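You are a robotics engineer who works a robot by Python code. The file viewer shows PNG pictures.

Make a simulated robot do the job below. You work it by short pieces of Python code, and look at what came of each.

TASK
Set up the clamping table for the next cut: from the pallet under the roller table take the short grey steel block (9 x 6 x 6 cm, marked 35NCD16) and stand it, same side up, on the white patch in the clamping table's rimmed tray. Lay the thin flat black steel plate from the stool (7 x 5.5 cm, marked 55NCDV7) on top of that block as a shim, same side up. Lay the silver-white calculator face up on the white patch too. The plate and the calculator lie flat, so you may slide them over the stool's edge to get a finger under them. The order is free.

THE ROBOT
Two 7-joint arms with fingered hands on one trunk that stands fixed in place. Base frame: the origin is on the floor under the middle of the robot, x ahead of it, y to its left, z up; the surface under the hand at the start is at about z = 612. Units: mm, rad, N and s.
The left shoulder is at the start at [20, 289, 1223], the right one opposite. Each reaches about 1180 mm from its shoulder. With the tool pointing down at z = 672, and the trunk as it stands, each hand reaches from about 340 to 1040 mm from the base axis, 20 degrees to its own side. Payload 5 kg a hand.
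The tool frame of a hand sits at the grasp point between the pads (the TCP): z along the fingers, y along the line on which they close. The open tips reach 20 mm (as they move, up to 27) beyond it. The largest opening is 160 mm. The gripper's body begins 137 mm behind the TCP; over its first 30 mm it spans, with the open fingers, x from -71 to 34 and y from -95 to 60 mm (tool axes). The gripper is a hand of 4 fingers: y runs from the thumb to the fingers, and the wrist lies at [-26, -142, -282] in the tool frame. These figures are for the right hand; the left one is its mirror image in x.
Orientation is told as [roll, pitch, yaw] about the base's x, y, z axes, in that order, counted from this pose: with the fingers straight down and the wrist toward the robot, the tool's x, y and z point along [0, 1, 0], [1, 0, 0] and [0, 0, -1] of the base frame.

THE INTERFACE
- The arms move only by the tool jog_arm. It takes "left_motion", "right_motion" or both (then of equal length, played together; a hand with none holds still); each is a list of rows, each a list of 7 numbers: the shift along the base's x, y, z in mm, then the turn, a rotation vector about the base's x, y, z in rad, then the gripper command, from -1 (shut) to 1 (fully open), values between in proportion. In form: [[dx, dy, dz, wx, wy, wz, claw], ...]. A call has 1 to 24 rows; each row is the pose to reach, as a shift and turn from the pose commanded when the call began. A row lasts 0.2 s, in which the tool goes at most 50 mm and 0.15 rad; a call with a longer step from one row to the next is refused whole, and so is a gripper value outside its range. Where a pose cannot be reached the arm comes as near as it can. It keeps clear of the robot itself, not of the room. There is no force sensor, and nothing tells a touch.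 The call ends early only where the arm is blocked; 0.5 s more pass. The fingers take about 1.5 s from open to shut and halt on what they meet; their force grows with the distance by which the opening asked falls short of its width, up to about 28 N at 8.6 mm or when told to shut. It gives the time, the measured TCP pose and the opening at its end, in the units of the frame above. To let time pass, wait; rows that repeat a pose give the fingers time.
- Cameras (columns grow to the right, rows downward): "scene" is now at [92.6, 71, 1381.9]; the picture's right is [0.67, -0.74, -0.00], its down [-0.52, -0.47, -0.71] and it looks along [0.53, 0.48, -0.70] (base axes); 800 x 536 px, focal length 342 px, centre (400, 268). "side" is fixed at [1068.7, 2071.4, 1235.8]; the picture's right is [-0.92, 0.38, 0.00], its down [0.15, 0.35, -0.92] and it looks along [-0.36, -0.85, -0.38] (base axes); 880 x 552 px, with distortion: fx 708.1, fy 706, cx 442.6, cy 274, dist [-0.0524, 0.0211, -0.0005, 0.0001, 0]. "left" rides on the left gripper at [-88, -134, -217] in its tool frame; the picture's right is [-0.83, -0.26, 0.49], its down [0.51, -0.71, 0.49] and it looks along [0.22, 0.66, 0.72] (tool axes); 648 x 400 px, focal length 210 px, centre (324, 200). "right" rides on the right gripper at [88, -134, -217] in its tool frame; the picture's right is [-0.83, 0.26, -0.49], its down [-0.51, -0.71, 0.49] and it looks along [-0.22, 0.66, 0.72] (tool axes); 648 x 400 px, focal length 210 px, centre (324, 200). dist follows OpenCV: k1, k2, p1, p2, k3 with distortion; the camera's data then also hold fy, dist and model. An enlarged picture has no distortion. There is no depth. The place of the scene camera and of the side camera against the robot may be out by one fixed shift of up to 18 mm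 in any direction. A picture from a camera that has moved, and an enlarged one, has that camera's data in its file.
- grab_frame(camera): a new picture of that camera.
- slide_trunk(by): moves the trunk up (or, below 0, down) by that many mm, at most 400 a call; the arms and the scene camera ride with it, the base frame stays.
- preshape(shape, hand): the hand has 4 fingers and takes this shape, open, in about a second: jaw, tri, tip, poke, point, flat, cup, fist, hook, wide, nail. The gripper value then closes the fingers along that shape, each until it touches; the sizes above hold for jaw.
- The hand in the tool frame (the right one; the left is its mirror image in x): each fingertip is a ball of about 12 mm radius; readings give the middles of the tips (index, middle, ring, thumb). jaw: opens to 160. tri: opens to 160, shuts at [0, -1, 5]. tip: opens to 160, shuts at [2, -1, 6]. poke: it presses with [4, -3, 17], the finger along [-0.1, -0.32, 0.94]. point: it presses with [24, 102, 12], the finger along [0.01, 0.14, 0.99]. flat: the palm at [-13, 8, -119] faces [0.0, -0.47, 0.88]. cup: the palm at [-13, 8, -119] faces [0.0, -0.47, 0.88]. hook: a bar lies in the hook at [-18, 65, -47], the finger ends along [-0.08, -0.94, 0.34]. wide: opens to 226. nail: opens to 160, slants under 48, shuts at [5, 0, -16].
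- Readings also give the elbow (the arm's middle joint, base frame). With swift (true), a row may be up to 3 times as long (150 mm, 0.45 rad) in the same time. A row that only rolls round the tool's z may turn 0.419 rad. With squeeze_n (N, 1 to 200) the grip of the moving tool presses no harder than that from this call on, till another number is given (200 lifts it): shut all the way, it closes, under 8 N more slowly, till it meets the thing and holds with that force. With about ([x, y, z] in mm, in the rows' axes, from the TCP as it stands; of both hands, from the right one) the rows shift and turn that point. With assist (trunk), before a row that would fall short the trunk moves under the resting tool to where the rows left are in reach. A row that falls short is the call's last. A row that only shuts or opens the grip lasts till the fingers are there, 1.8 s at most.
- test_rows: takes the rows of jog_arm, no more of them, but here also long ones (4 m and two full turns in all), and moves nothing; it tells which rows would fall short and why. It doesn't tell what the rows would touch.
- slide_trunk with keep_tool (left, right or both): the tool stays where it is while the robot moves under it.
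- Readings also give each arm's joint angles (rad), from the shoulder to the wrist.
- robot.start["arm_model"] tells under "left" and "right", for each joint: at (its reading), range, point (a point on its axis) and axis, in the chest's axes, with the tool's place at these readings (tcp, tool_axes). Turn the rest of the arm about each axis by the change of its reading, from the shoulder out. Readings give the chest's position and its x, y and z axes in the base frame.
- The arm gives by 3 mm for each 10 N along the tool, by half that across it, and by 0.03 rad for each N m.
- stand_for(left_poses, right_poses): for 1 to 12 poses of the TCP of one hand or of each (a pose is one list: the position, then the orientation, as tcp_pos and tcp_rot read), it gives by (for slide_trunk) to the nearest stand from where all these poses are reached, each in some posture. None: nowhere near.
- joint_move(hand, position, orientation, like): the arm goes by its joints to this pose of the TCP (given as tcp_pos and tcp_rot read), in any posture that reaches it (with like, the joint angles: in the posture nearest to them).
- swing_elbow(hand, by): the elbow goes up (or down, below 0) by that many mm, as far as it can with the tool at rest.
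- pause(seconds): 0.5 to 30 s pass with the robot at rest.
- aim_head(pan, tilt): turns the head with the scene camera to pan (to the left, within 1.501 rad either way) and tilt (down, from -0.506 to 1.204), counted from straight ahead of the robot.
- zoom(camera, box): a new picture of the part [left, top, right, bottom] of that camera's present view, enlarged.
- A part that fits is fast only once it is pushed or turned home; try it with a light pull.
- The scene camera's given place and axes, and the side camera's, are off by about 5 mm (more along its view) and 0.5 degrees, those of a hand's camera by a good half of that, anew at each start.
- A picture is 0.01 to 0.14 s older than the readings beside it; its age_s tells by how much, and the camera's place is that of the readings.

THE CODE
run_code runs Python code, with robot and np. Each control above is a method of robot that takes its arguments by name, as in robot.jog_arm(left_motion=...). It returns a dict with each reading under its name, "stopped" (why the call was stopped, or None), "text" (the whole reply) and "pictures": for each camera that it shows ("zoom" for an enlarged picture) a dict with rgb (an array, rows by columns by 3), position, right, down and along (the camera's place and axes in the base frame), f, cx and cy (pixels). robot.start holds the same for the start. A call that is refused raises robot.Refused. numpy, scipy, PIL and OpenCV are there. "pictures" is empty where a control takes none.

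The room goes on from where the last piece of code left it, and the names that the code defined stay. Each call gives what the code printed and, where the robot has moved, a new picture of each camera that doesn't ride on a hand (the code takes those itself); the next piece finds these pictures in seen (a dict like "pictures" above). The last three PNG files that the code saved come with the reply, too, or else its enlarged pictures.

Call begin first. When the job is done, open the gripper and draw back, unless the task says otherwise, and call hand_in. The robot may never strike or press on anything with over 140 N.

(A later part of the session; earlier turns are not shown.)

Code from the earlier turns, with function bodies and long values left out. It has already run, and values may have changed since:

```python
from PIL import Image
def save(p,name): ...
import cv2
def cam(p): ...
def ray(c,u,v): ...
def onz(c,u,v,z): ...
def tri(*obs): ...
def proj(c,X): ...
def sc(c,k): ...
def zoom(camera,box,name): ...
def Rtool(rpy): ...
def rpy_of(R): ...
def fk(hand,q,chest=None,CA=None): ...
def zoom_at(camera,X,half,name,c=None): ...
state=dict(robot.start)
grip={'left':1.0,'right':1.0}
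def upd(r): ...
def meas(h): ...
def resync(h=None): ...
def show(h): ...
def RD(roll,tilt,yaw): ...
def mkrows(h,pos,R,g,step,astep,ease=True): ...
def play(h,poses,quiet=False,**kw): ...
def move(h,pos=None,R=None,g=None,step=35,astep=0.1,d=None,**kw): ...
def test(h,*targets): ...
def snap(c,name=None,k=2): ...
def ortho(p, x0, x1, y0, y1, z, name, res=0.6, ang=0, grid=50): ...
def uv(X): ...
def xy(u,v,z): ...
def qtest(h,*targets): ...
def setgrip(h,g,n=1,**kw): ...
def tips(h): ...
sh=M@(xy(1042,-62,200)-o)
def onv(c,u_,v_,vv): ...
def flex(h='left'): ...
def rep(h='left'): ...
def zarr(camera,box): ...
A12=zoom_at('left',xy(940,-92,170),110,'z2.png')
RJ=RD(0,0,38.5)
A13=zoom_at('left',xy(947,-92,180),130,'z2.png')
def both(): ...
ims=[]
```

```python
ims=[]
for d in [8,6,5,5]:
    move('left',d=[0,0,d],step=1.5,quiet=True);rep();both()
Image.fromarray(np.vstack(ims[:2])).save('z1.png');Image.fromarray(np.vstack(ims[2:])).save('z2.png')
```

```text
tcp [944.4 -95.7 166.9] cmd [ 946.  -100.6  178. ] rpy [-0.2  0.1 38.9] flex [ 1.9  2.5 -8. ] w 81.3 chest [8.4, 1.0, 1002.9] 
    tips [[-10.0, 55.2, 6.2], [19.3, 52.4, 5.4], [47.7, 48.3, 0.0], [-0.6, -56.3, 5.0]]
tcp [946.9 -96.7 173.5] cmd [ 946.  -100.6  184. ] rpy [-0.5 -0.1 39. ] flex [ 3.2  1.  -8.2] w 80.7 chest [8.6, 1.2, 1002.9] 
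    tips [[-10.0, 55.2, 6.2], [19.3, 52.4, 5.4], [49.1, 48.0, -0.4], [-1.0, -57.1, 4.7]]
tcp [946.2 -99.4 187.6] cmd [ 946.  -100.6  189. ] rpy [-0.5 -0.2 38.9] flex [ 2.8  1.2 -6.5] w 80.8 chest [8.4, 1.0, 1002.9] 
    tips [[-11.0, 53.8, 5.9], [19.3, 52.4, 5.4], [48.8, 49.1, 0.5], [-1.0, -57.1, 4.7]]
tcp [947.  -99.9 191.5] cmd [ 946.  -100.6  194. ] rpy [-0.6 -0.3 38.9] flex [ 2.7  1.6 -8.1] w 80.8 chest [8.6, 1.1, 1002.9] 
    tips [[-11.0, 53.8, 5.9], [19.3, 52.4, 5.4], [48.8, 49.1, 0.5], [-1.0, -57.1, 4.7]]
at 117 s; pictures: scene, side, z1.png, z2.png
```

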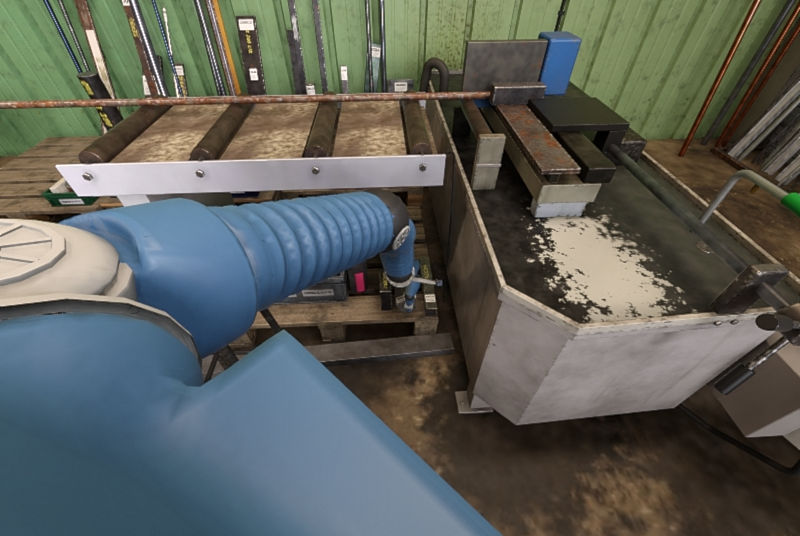

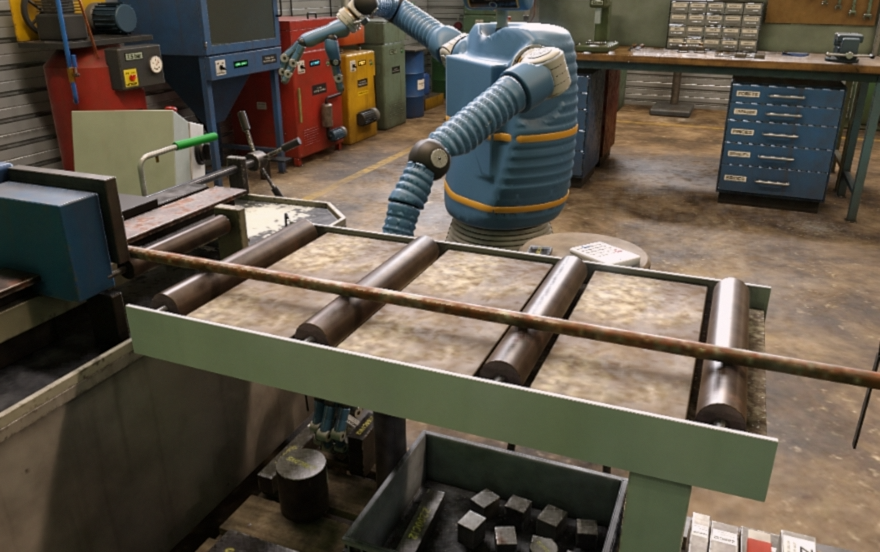

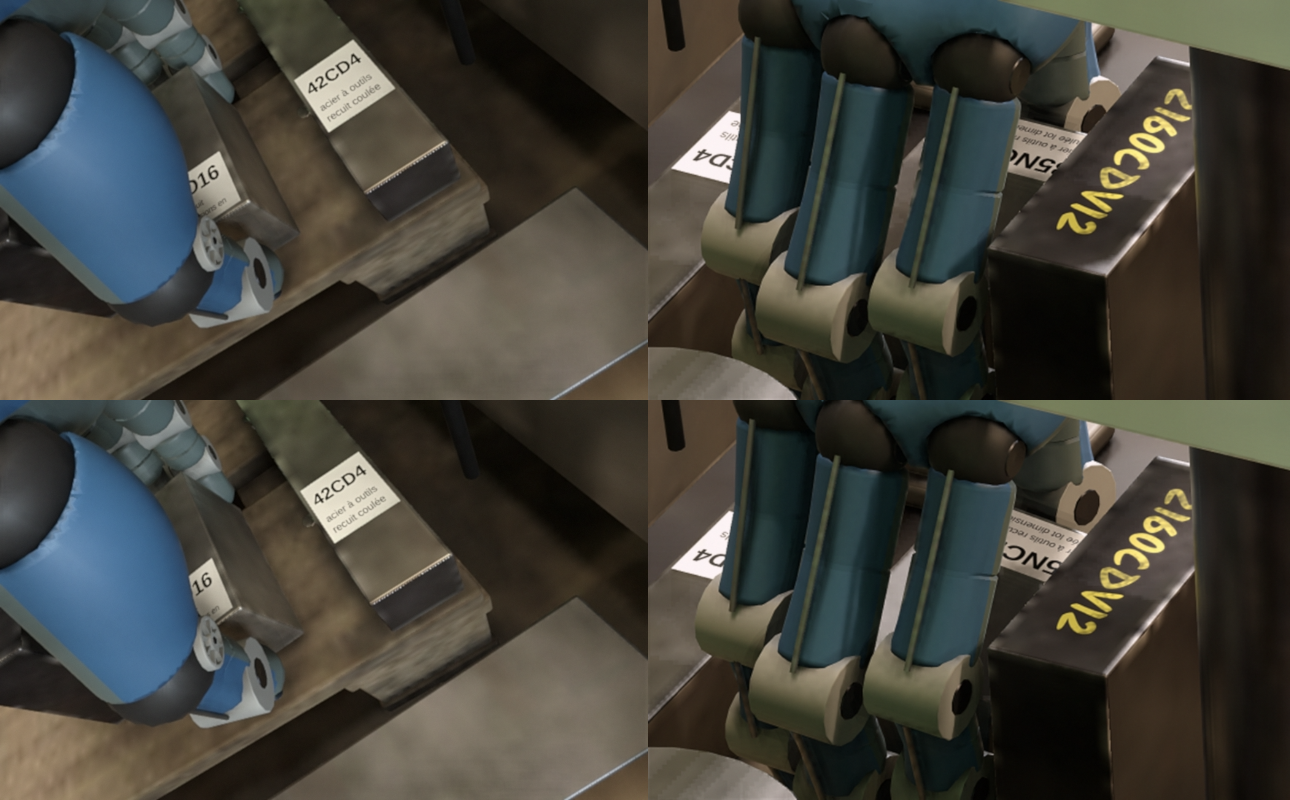

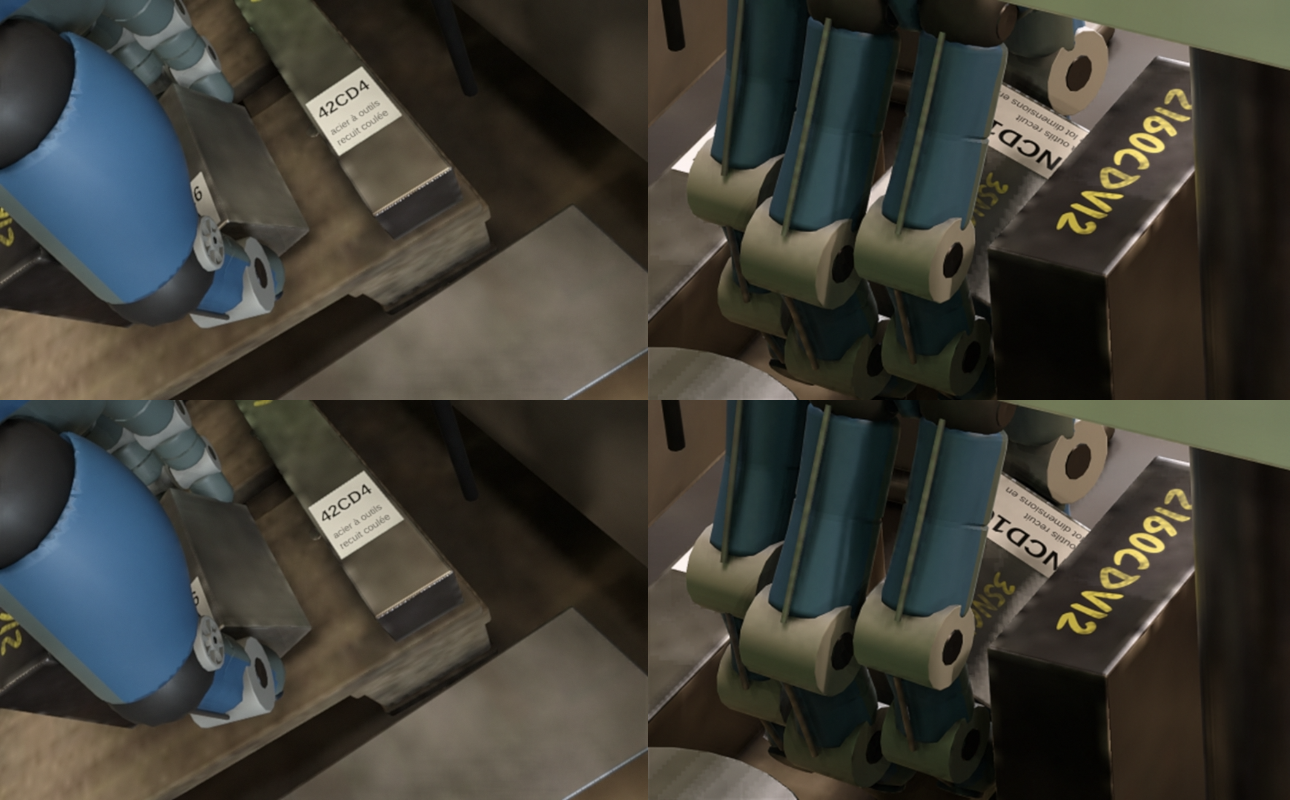

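```python
ims=[]
move('left',xy(946,-100.6,182),step=1.5,quiet=True);rep();both()
move('left',xy(946,-100.6,171),step=1.5,quiet=True);rep();both()
Image.fromarray(np.vstack(ims[:2])).save('z1.png')
```

```text
tcp [ 946.9 -103.3  188.4] cmd [ 946.  -100.6  182. ] rpy [ 0.1  0.1 38.8] flex [ 2.5  1.6 -9.2] w 80.9 chest [6.7, -0.6, 1004.2] 
    tips [[-11.0, 53.8, 5.9], [19.9, 51.2, 6.0], [48.8, 48.3, 0.3], [-1.4, -57.5, 5.2]]
tcp [ 949.8 -103.5  178.9] cmd [ 946.  -100.6  171. ] rpy [ 0.  -0.2 38.8] flex [ 4.3  1.5 -7.6] w 80.7 chest [6.8, -0.4, 1004.1] 
    tips [[-11.0, 53.8, 5.9], [19.9, 51.2, 6.0], [48.8, 48.3, 0.3], [-1.4, -57.5, 5.2]]
at 122 s; pictures: scene, side, z1.png
```

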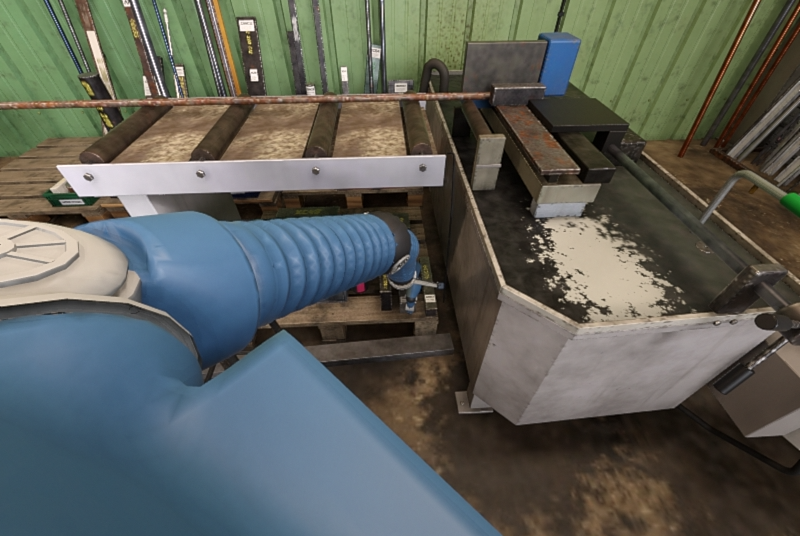

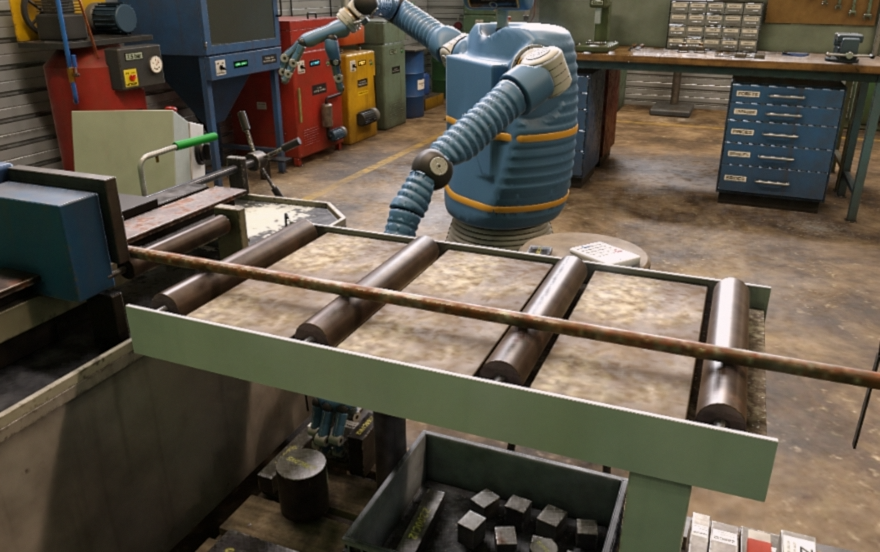

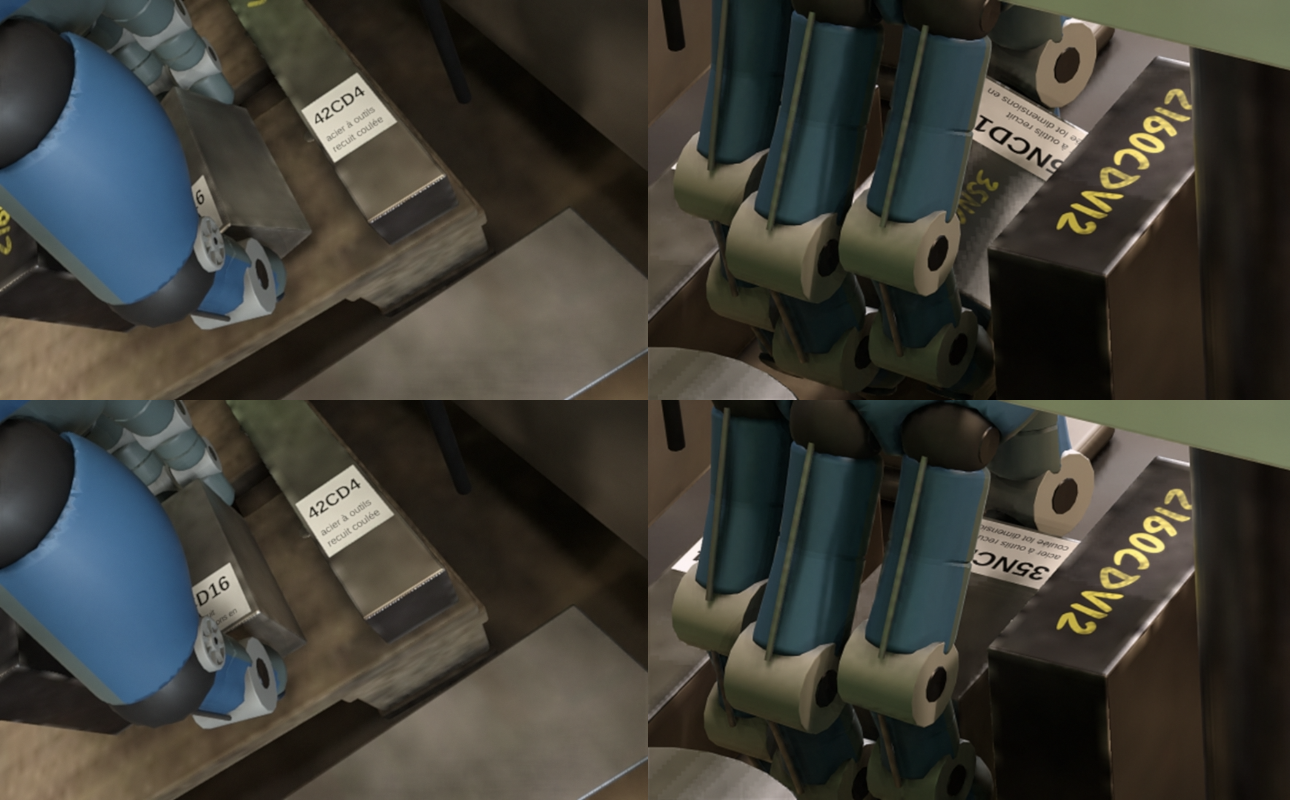

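```python
move('left',xy(946,-101,176),step=3,quiet=True)
setgrip('left',0.4)
move('left',xy(945,-101,176),RJ,step=3,quiet=True);rep()
A13=zoom_at('left',xy(947,-92,180),130,'z2.png')
for s in [3,8,14,20,28,200]:
    setgrip('left',-1,squeeze_n=s);setgrip('left',-1,n=4,squeeze_n=s);print('  ^ squeeze',s)
rep()
```

```text
g 0.4 w 113.5 [[-9.5, 68.2, 7.4], [18.9, 68.4, 6.2], [49.0, 67.5, -0.6], [-0.1, -70.0, 4.8]] None
tcp [946.7 -99.4 175.1] cmd [ 945. -101.  176.] rpy [-0.2  0.2 38.9] flex [ 2.2  1.2 -9.4] w 113.5 chest [7.0, 0.5, 1004.8] 
    tips [[-9.5, 68.2, 7.4], [18.9, 68.4, 6.2], [49.0, 67.5, -0.6], [-0.1, -70.0, 4.8]]
g -1 w 87.7 [[-9.9, 58.2, 6.3], [19.3, 54.6, 7.0], [49.0, 51.6, -0.3], [-0.6, -57.3, 4.6]] None
g -1 w 87.3 [[-9.7, 58.1, 7.5], [19.3, 54.6, 7.0], [49.0, 51.6, -0.3], [-0.6, -57.3, 4.6]] None
  ^ squeeze 3
g -1 w 84.7 [[-10.7, 56.9, 7.7], [19.3, 54.6, 7.0], [49.2, 50.7, -0.6], [0.1, -55.7, 4.8]] None
g -1 w 85.3 [[-10.7, 56.9, 7.7], [19.2, 55.0, 6.3], [49.2, 50.7, -0.6], [0.1, -55.7, 4.8]] None
  ^ squeeze 8
g -1 w 83.8 [[-10.1, 56.4, 6.5], [19.0, 54.1, 5.5], [49.2, 50.7, -0.6], [-0.2, -54.2, 4.4]] None
g -1 w 83.5 [[-10.3, 56.2, 6.5], [19.0, 54.1, 5.5], [48.1, 49.5, 0.4], [-0.5, -56.1, 5.0]] None
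  ^ squeeze 14
g -1 w 83.2 [[-10.3, 56.2, 6.5], [19.0, 54.1, 5.5], [49.4, 50.2, -0.6], [0.2, -54.8, 4.6]] None
g -1 w 82.9 [[-10.3, 56.2, 6.5], [19.0, 54.1, 5.5], [49.4, 50.2, -0.6], [0.2, -54.8, 4.6]] None
  ^ squeeze 20
g -1 w 82.1 [[-10.3, 56.2, 6.5], [19.0, 54.1, 5.5], [49.4, 50.2, -0.6], [0.2, -54.8, 4.6]] None
g -1 w 82.1 [[-10.3, 56.2, 6.5], [19.4, 53.7, 6.6], [49.4, 50.2, -0.6], [0.2, -54.8, 4.6]] None
  ^ squeeze 28
g -1 w 82.1 [[-10.3, 56.2, 6.5], [19.4, 53.7, 6.6], [49.4, 50.2, -0.6], [0.2, -54.8, 4.6]] None
g -1 w 82.1 [[-10.3, 56.2, 6.5], [19.4, 53.7, 6.6], [49.4, 50.2, -0.6], [0.2, -54.8, 4.6]] None
  ^ squeeze 200
tcp [946.8 -99.7 174.1] cmd [ 945. -101.  176.] rpy [-0.4  0.1 38.8] flex [ 3.5  0.8 -9. ] w 82.1 chest [6.9, 0.5, 1004.8] 
    tips [[-10.3, 56.2, 6.5], [19.4, 53.7, 6.6], [49.4, 50.2, -0.6], [0.2, -54.8, 4.6]]
at 136 s; pictures: scene, side, z2.png
```

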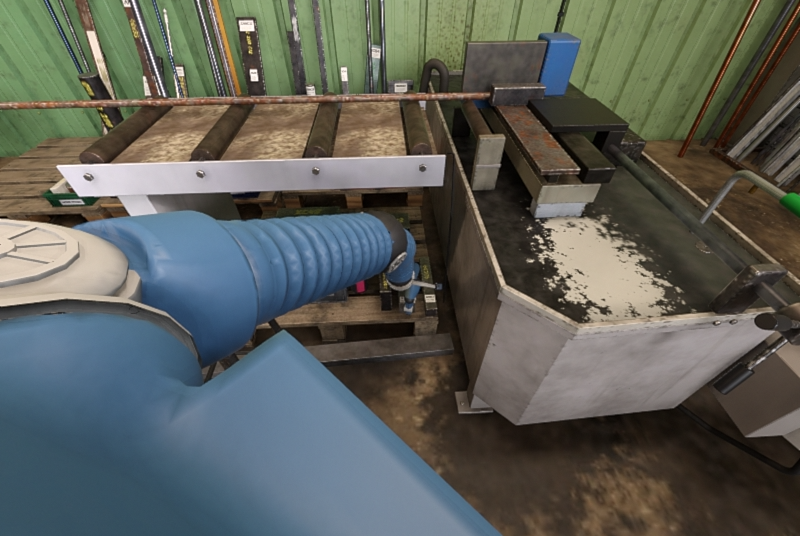

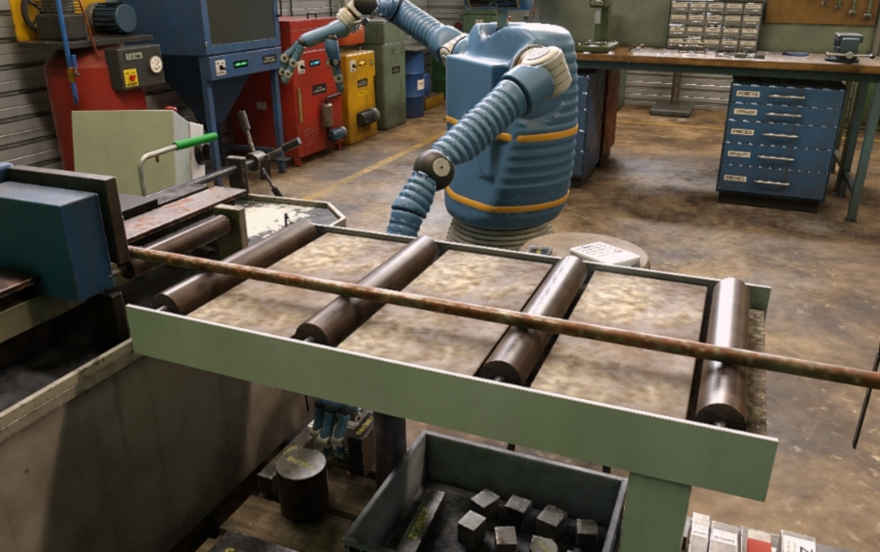

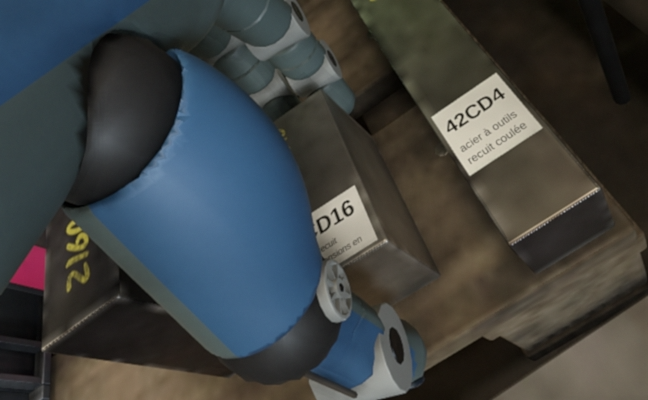

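```python
setgrip('left',0.5)
move('left',xy(946,-101,290),step=15,quiet=True)
upd(robot.preshape(shape='tri',hand='left'));grip['left']=1.0
upd(robot.preshape(shape='tri',hand='right'));grip['right']=1.0
resync('right');show('right')
setgrip('right',0.1)
r=upd(robot.aim_head(pan=-0.75,tilt=0.45))
print(cam(r['pictures']['scene']) if r['pictures'] else None)
```

```text
g 0.5 w 122.2 [[-10.1, 73.3, 7.8], [18.6, 72.4, 7.0], [47.3, 71.4, 0.2], [-0.5, -74.5, 4.3]] None
right t 141.9 pos [539.3, -378.4, 927.5] rpy° [ -0.1 -10.2 -15. ] w 157.7 elbow [117.5, -703.6, 1152.7] q [2.674, 1.232, 0.909, 2.414, 1.267, 1.424, -1.759] stopped None
g 0.1 w 86.9 [[14.3, 55.5, 5.8], [-15.7, 55.6, 6.4], [-45.2, -10.5, -86.9], [0.7, -56.9, 4.6]] None
None
at 147 s; pictures: scene, side
```

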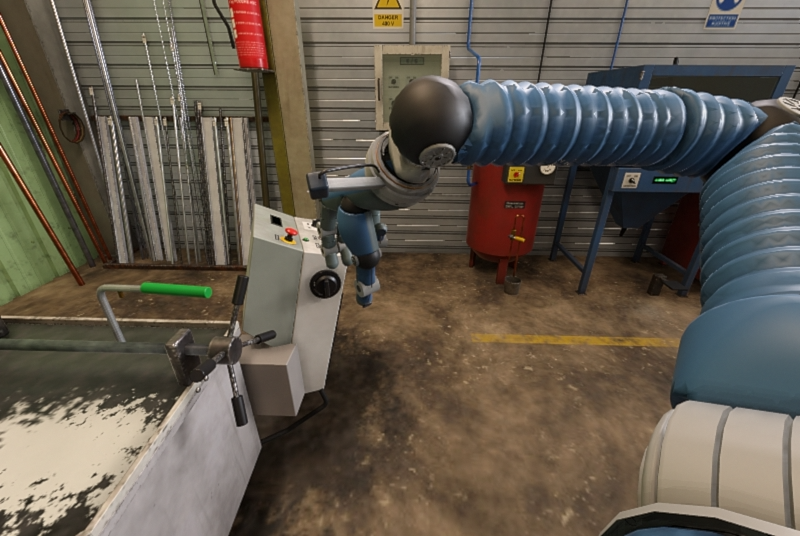

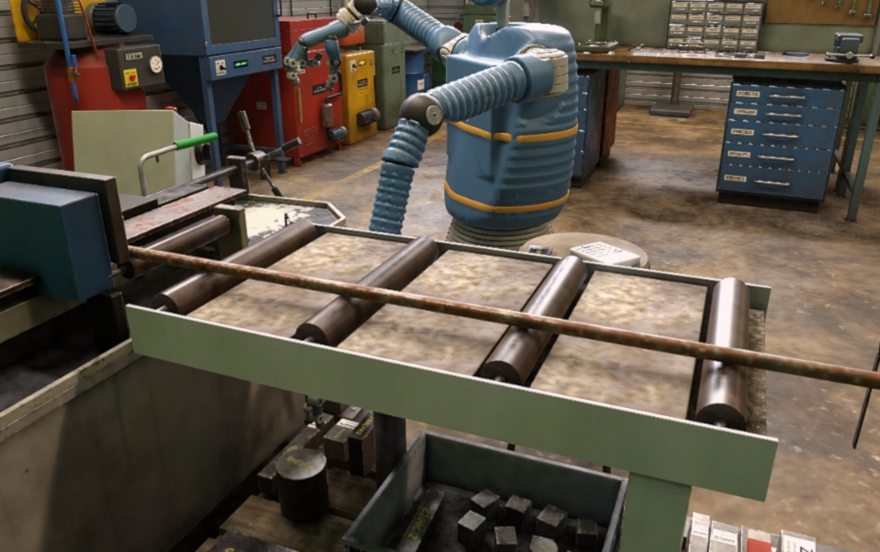

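```python
def profile(h,camera,name,xt=0,res=0.3,shift=np.zeros(3),half=70):
    P,R=meas(h)
    c0=cam(robot.grab_frame(camera=camera)['pictures'][camera]);c0['position']=c0['position']+shift
    u,v=proj(c0,P+R@np.array([0,0,-50]));W,H={'scene':(800,536),'side':(880,552)}[camera]
    hh=half*H/W;v=max(v,hh)
    p=zarr(camera,[u-half,v-hh,u+half,v+hh]);c=cam(p);c['position']=c['position']+shift
    Y,Z=np.meshgrid(np.arange(-120,120,res),np.arange(-140,40,res))
    X=np.stack([np.full_like(Y,xt),Y,Z],-1)@R.T+P-c['position']
    zz=X@c['along'];U=c['cx']+c['f']*(X@c['right'])/zz;V=c['cy']+c['f']*(X@c['down'])/zz
    im=cv2.remap(p['rgb'],(U-0.5).astype('f4'),(V-0.5).astype('f4'),cv2.INTER_CUBIC)
    im=(255*(im/255.)**0.7).astype('u1').copy();ov=im.copy()
    for g in range(-120,120,20): r=int((g+120)/res);cv2.line(ov,(r,0),(r,im.shape[0]),(0,255,255),1);cv2.putText(im,str(g),(r+2,12),0,0.4,(255,255,0),1)
    for g in range(-140,40,20): r=int((g+140)/res);cv2.line(ov,(0,r),(im.shape[1],r),(0,255,255),1);cv2.putText(im,str(g),(2,r-2),0,0.4,(255,255,0),1)
    im=cv2.addWeighted(im,0.75,ov,0.25,0)
    for t in state[h+'_fingertips']: cv2.circle(im,(int((t[1]+120)/res),int((t[2]+140)/res)),int(12/res),(255,0,0),1)
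    Image.fromarray(im).save(name)
move('right',[540,-380,880],RD(0,0,-12),quiet=True)
profile('right','side','z1.png',shift=sh)
setgrip('right',0.3)
profile('right','side','z2.png',shift=sh)
```

```text
g 0.3 w 104.4 [[15.0, 63.8, 6.2], [-15.1, 64.6, 5.8], [-45.2, -10.5, -86.9], [-0.3, -65.6, 5.4]] None
at 151 s; pictures: scene, side, z1.png, z2.png
```

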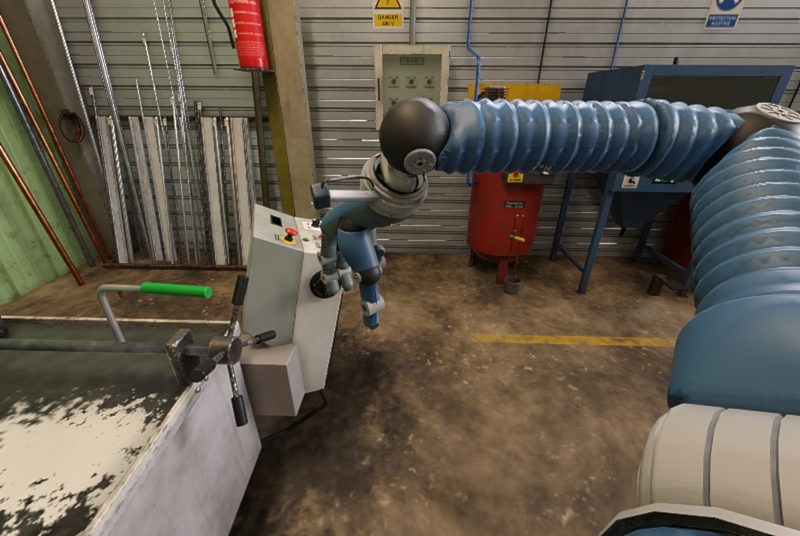

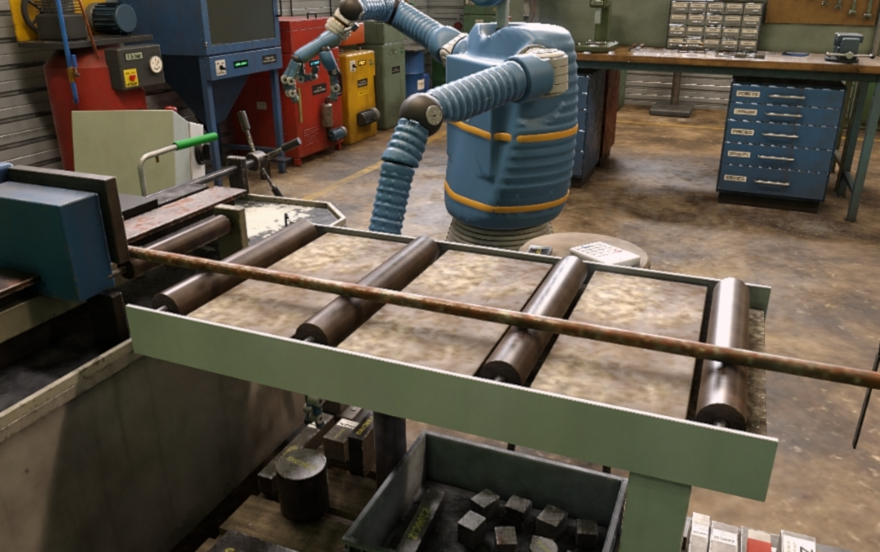

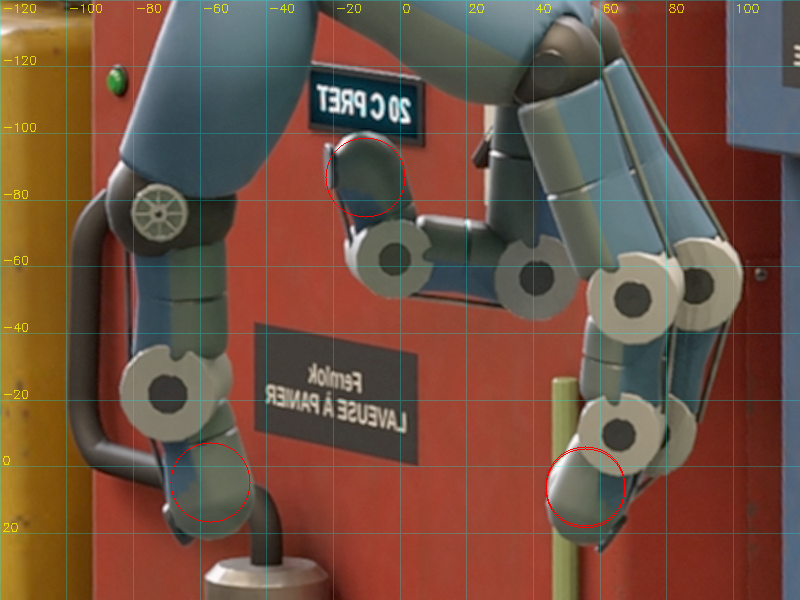

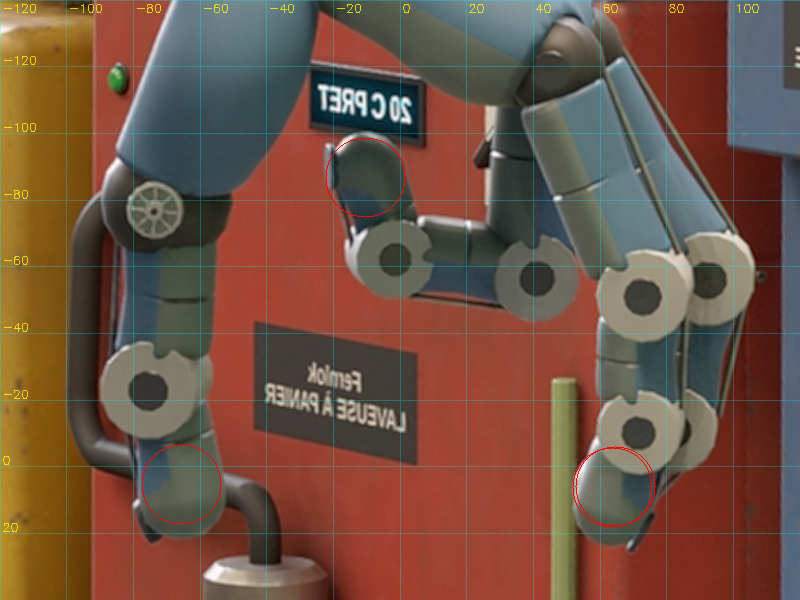

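```python
move('right',[540,-380,930],RD(0,10,-15),quiet=True)
upd(robot.aim_head(pan=0.735,tilt=0.77))
for t in [24,27,30,33]: print(t,qtest('left',(xy(902,-92,280),RD(0,t,44.5)),(xy(902,-92,155),RD(0,t,44.5))))
move('left',xy(900,-85,320),RD(0,8,44.5),g=0.5,step=20)
A12=zoom_at('left',xy(940,-92,170),110,'z2.png')
```

```text
24 every row is in reach
27 every row is in reach
30 every row is in reach
33 every row is in reach
left t 158.2 pos [700.6, 572.1, 317.5] rpy° [-0.4 -8.1 44.9] w 121.4 elbow [455.7, 398.1, 976.3] q [1.602, 0.236, -0.115, 1.424, 0.536, 0.586, 0.023] stopped None
at 158 s; pictures: scene, side, z2.png
```

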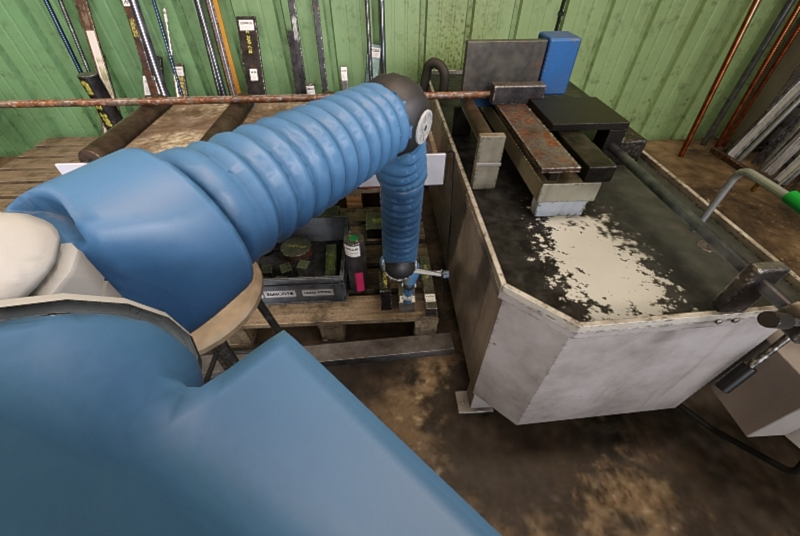

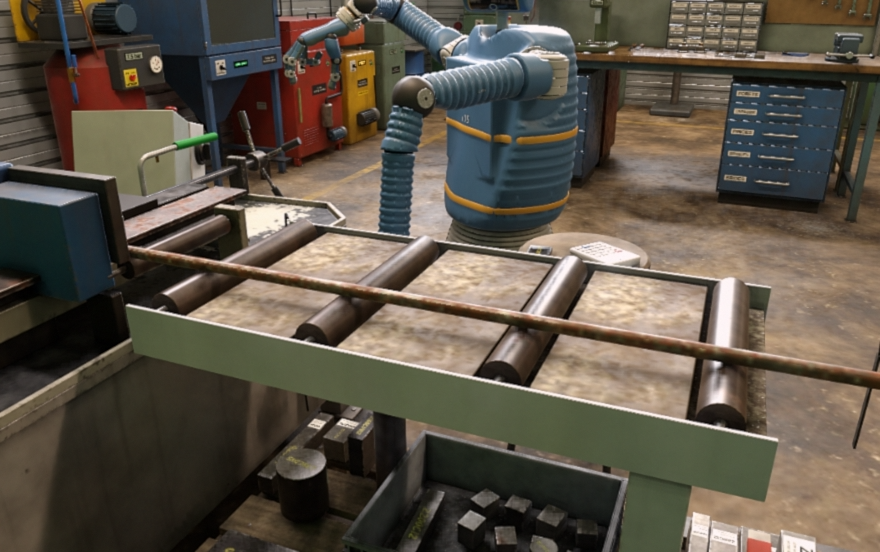

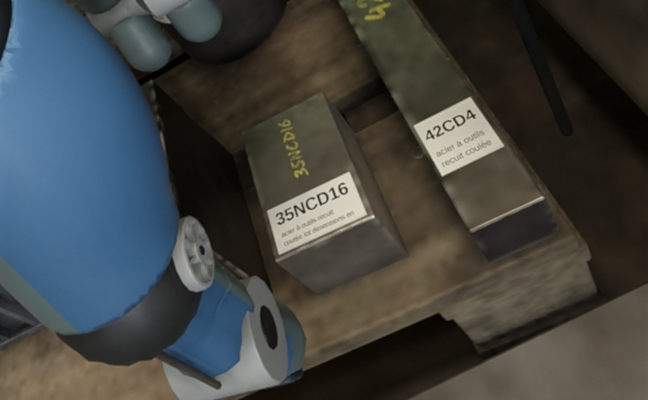

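```python
for k,p,z in [('FL',(242,133),200),('FR',(322,92),200),('NR',(375,215),200),('NL',(277,261),200),('NRb',(409,255),140),('NLb',(318,295),140),('edge',(450,290),140),('edge',(320,345),140)]: print(k,uv(onz(A12,*p,z)))
RG2=RD(3,10,44.5)
move('left',xy(945,-95,280),RG2,step=20,quiet=True)
move('left',xy(945,-95,215),RG2,step=15,quiet=True);rep()
move('left',xy(945,-95,181),RG2,step=8,quiet=True);rep()
setgrip('left',-1);setgrip('left',-1,n=2)
move('left',xy(915,-99,182),step=4,quiet=True);rep()
A11=zoom_at('left',xy(915,-92,170),130,'z2.png')
```

```text
FL [991.7 -63.3 200. ]
FR [ 990.4 -122.7  200. ]
NR [ 901.6 -121.7  200. ]
NL [902.  -61.8 200. ]
NRb [ 901.5 -121.2  140. ]
NLb [902.3 -60.4 140. ]
edge [ 875.  -133.6  140. ]
edge [875.8 -52.1 140. ]
tcp [946.  -95.4 212.7] cmd [945. -95. 215.] rpy [ 2.7 -9.9 44.7] flex [ 2.8  1.5 -8.7] w 121.5 chest [5.9, -0.5, 997.7] 
    tips [[-14.9, 72.3, 5.3], [14.6, 71.8, 5.9], [45.3, -11.0, -85.4], [-0.2, -74.2, 5.7]]
tcp [946.7 -94.7 179.4] cmd [945. -95. 181.] rpy [ 3.  -9.9 44.6] flex [ 3.9  1.2 -7.5] w 121.5 chest [5.8, -0.5, 997.7] 
    tips [[-14.9, 72.3, 5.3], [14.6, 71.8, 5.9], [44.7, -10.9, -86.2], [-0.2, -74.2, 5.7]]
g -1 w 84.0 [[-14.8, 52.8, 6.3], [14.5, 53.9, 5.8], [45.7, -8.6, -98.2], [-0.1, -57.5, 4.7]] None
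g -1 w 84.0 [[-14.8, 52.8, 6.3], [14.5, 53.9, 5.8], [45.3, -7.3, -103.5], [-0.1, -57.5, 4.7]] None
tcp [919.8 -95.8 178.3] cmd [915. -99. 182.] rpy [ 2.8 -9.7 44.6] flex [ 3.8  1.7 -8.2] w 83.3 chest [6.1, -0.2, 997.7] 
    tips [[-15.3, 53.1, 6.4], [16.3, 54.9, 6.1], [44.7, -7.1, -103.6], [0.0, -55.9, 5.1]]
at 169 s; pictures: scene, side, z2.png
```

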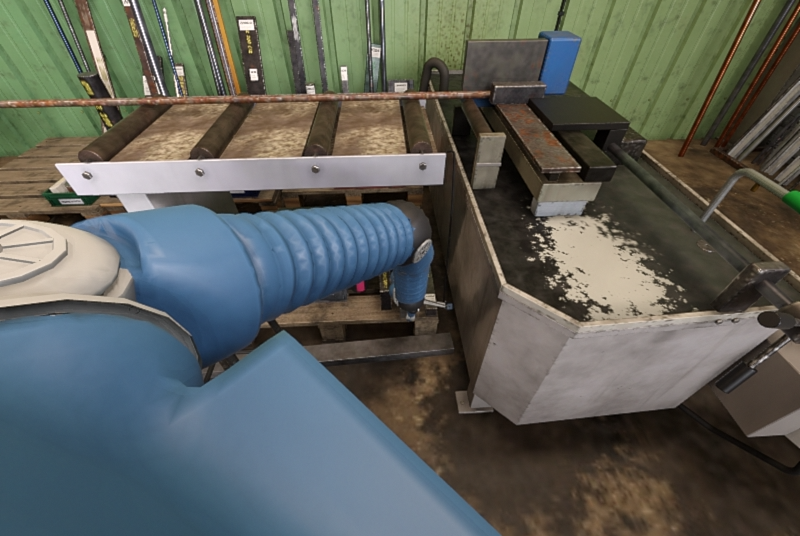

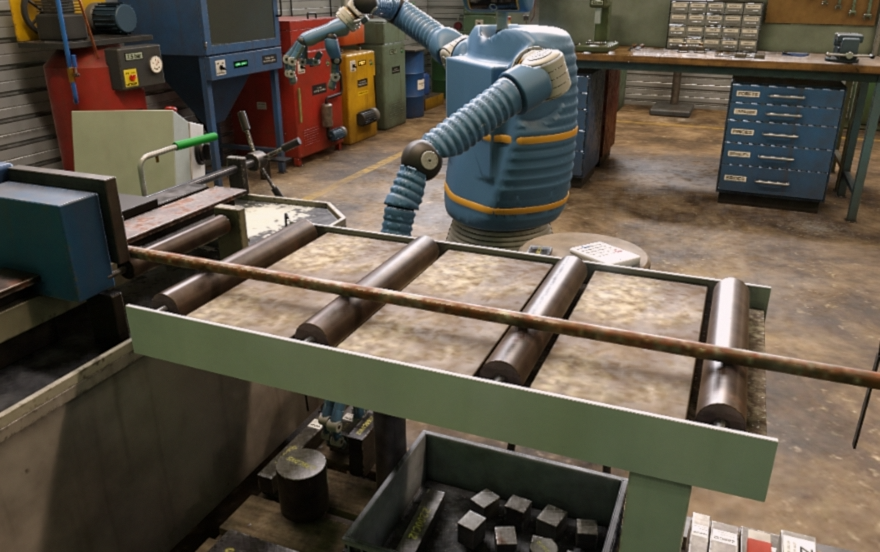

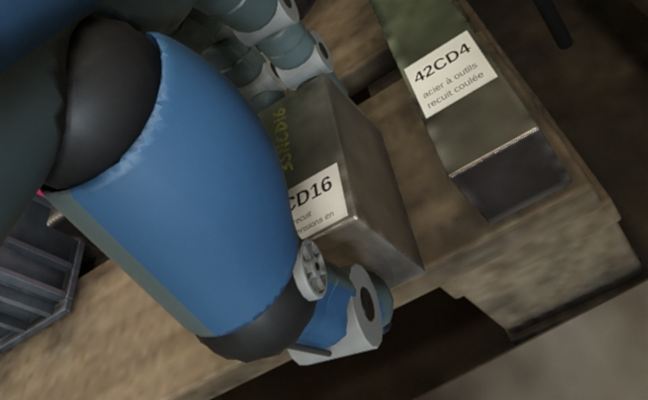

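```python
for k,p,z in [('FR',(326,74),200),('NR',(355,216),200),('NRb',(424,270),140),('edge',(440,262),140),('edge',(230,372),140)]: print(k,uv(onz(A11,*p,z)))
move('left',xy(894,-98,181),step=3,quiet=True);rep()
move('left',xy(898,-96,180),step=3,quiet=True);rep()
setgrip('left',0.5)
move('left',xy(898,-96,290),step=12,quiet=True)
move('left',xy(850,-85,300),RD(0,10,44.5),step=20)
A12=zoom_at('left',xy(895,-92,170),110,'z2.png')
zoom('scene',[370,265,450,335],'z1.png');
```

```text
FR [ 963.1 -123.7  200. ]
NR [ 875.  -120.1  200. ]
NRb [ 874.3 -120.7  140. ]
edge [ 874.3 -129.3  140. ]
edge [871.8  -1.6 140. ]
tcp [899.4 -96.7 179.3] cmd [894. -98. 181.] rpy [ 2.7 -9.7 44.8] flex [ 4.1  1.3 -7.3] w 83.2 chest [6.0, -0.4, 997.7] 
    tips [[-15.3, 53.1, 6.4], [16.3, 54.9, 6.1], [44.7, -7.1, -103.6], [0.0, -55.9, 5.1]]
tcp [899.8 -96.8 179.2] cmd [898. -96. 180.] rpy [ 2.7 -9.6 44.8] flex [ 4.4  1.  -7.4] w 83.2 chest [5.4, -0.9, 997.8] 
    tips [[-15.3, 53.1, 6.4], [16.3, 54.9, 6.1], [44.7, -7.1, -103.6], [0.2, -56.8, 5.1]]
g 0.5 w 120.9 [[-15.9, 72.0, 5.5], [15.4, 71.9, 5.5], [44.8, -12.1, -84.0], [-0.2, -73.9, 4.9]] None
left t 178.5 pos [665.3, 537.1, 298.3] rpy° [ -0.2 -10.3  44.9] w 121.0 elbow [459.9, 360.4, 961.6] q [1.56, 0.148, -0.134, 1.508, 0.541, 0.709, 0.136] stopped None
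at 178 s; pictures: scene, side, z2.png, z1.png
```

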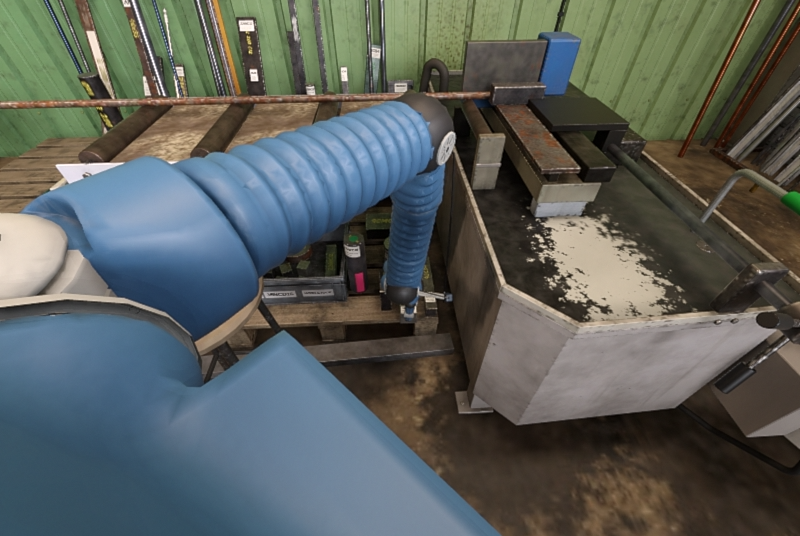

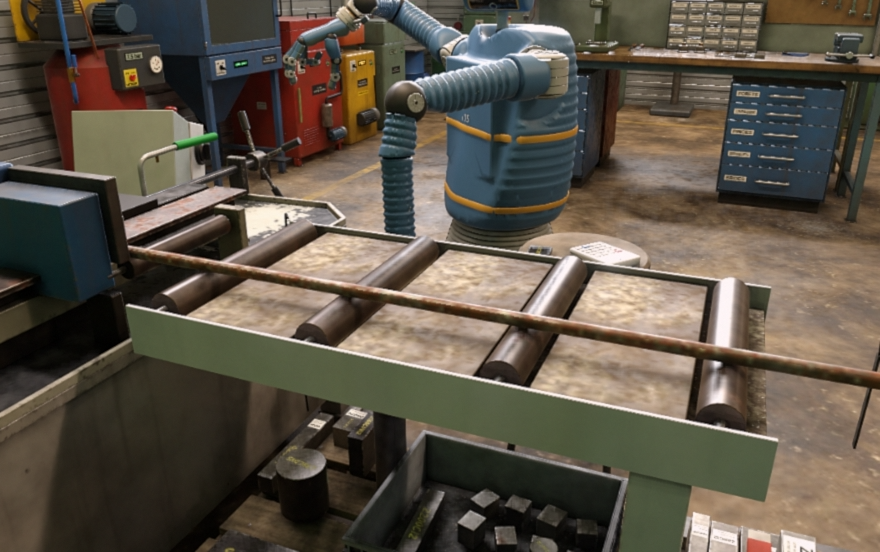

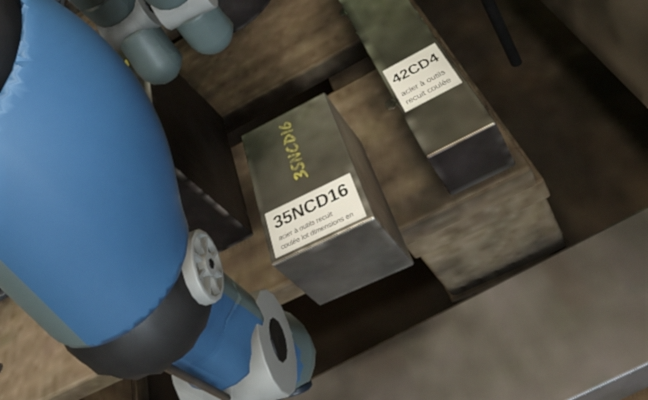

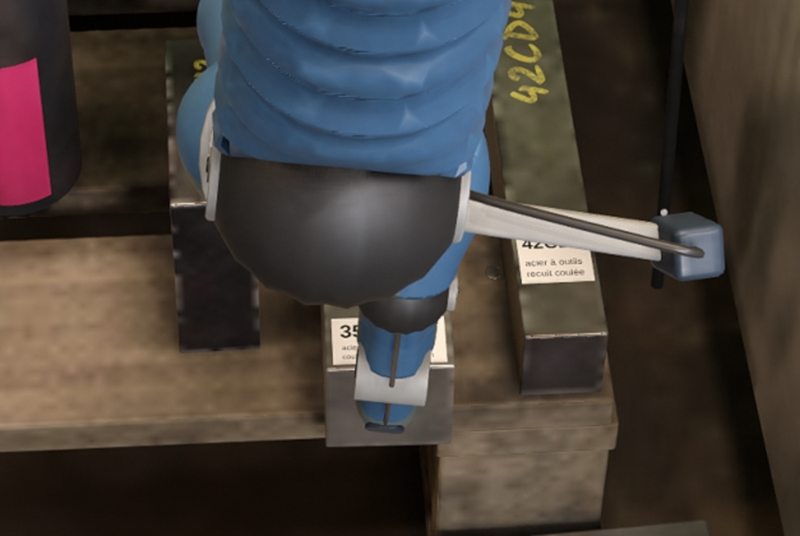

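```python
for k,p,z in [('FL',(241,138),200),('FR',(326,92),200),('NR',(373,217),200),('NL',(274,263),200),('NRb',(415,264),140),('NLb',(320,306),140),('edge',(425,217),140),('edge',(290,283),140)]: print(k,uv(onz(A12,*p,z)))
ZSc=zoom('scene',[370,265,450,335],'z1.png')
T=tips('left');print(np.array([uv(t) for t in T]))
print('thumb proj scene',proj(ZSc,T[3]))
o,d=ray(ZSc,386,412);M=np.eye(3)-np.outer(d,d);shS=M@(T[3]-o);print('scene shift',uv(shS))
ZScc=dict(ZSc,position=ZSc['position']+shS)
for k,p,z in [('NL',(325,367),200),('NR',(454,365),200),('NLb',(327,446),140),('NRb',(451,444),140)]: print(k,uv(onz(ZScc,*p,z)))
p=zarr('left',[250,170,400,360]);im=p['rgb'].copy();c=cam(p)
for t in T[[0,1,3]]:
    q=proj(c,t);rr=12*c['f']/np.linalg.norm(t-c['position']);cv2.circle(im,(int(q[0]),int(q[1])),int(rr),(255,0,0),1)
Image.fromarray(im).resize((1296,800),Image.LANCZOS).save('z3.png')
```

```text
FL [942.8 -61.8 200. ]
FR [ 942.8 -124.   200. ]
NR [ 853.5 -120.7  200. ]
NL [854.3 -62.2 200. ]
NRb [ 851.9 -121.9  140. ]
NLb [852.5 -60.8 140. ]
edge [ 874.6 -138.7  140. ]
edge [873.2 -46.6 140. ]
[[922.9 -98.6 305.8]
 [922.6 -67.3 305.6]
 [824.4 -38.5 381.2]
 [779.1 -84.  280.3]]
thumb proj scene [428.4 408. ]
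scene shift [  0.3 -17.7   1.2]
NL [867.3 -61.8 200. ]
NR [ 865.8 -121.6  200. ]
NLb [866.8 -62.4 140. ]
NRb [ 865.3 -121.9  140. ]
at 178 s; pictures: z1.png, z3.png
```

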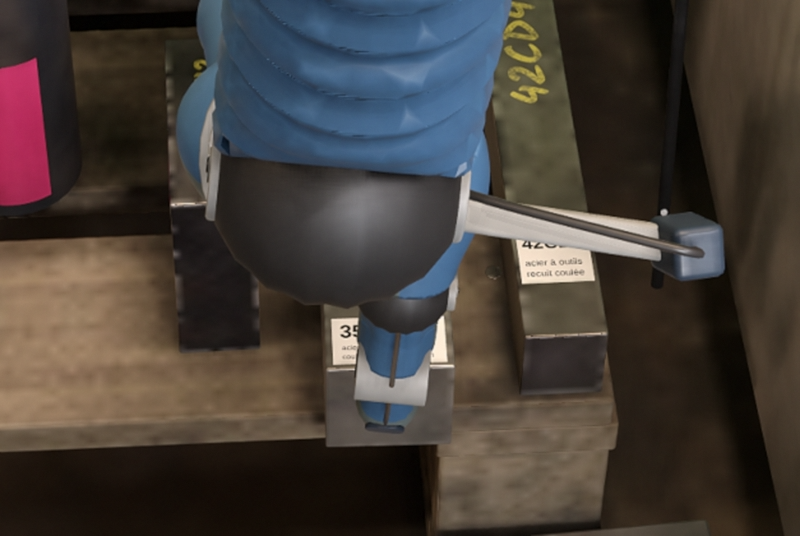

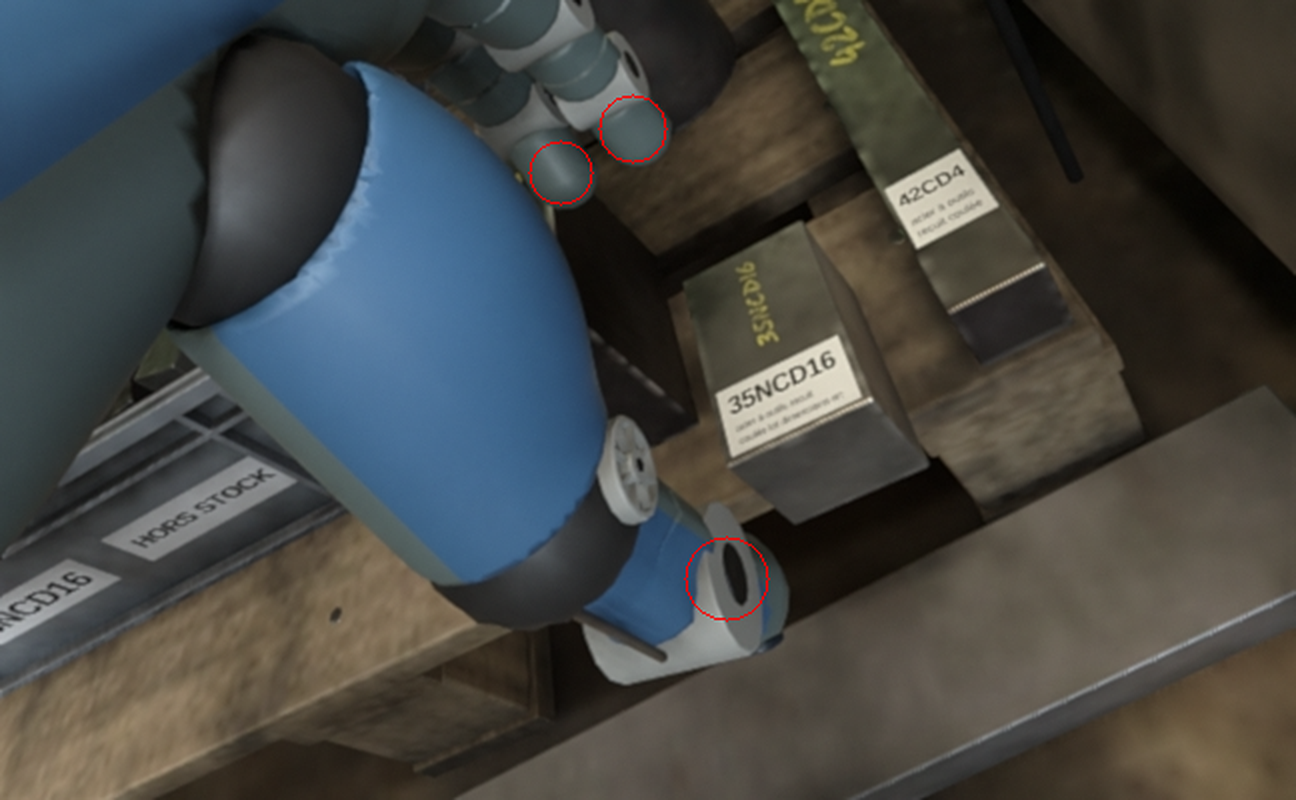

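```python
RC=RD(1.5,27,43.8)
move('left',xy(895,-92,290),RC,g=0.68,step=20,astep=0.06,quiet=True)
move('left',xy(895,-92,205),RC,step=12,quiet=True);rep()
print(np.array([uv(t) for t in tips('left')]),uv(state['left_elbow']))
A13=zoom_at('left',xy(895,-92,170),130,'z1.png')
move('left',xy(896,-92,165),RC,step=8,quiet=True);rep()
print(np.array([uv(t) for t in tips('left')]),uv(state['left_elbow']))
A14=zoom_at('left',xy(895,-92,170),130,'z2.png')
zoom('side',[310,380,400,440],'z3.png');
```

```text
tcp [896.7 -89.6 203.7] cmd [895. -92. 205.] rpy [  1.3 -27.   44.3] flex [ 3.7  2.5 -7.3] w 135.1 chest [5.7, -1.1, 999.0] 
    tips [[-15.3, 78.6, 5.6], [14.8, 79.1, 6.3], [44.6, -11.1, -86.4], [0.1, -81.3, 5.3]]
[[ 969.4 -105.1  234.1]
 [ 969.9  -74.9  234.4]
 [ 847.3  -46.8  276.5]
 [ 826.7  -89.1  162. ]] [528.6 -54.5 794.2]
tcp [895.5 -92.  164.2] cmd [896. -92. 165.] rpy [  2.  -27.7  44.2] flex [ 0.6  0.7 -9.1] w 135.1 chest [7.1, -1.3, 999.7] 
    tips [[-15.3, 78.6, 5.6], [14.8, 79.1, 6.3], [44.6, -11.1, -86.4], [0.1, -81.3, 5.3]]
[[ 967.8 -107.5  195.3]
 [ 968.3  -77.4  195.9]
 [ 845.   -50.2  236.8]
 [ 826.   -91.4  121.7]] [511.3 -32.1 743.8]
at 185 s; pictures: scene, side, z1.png, z2.png, z3.png
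```

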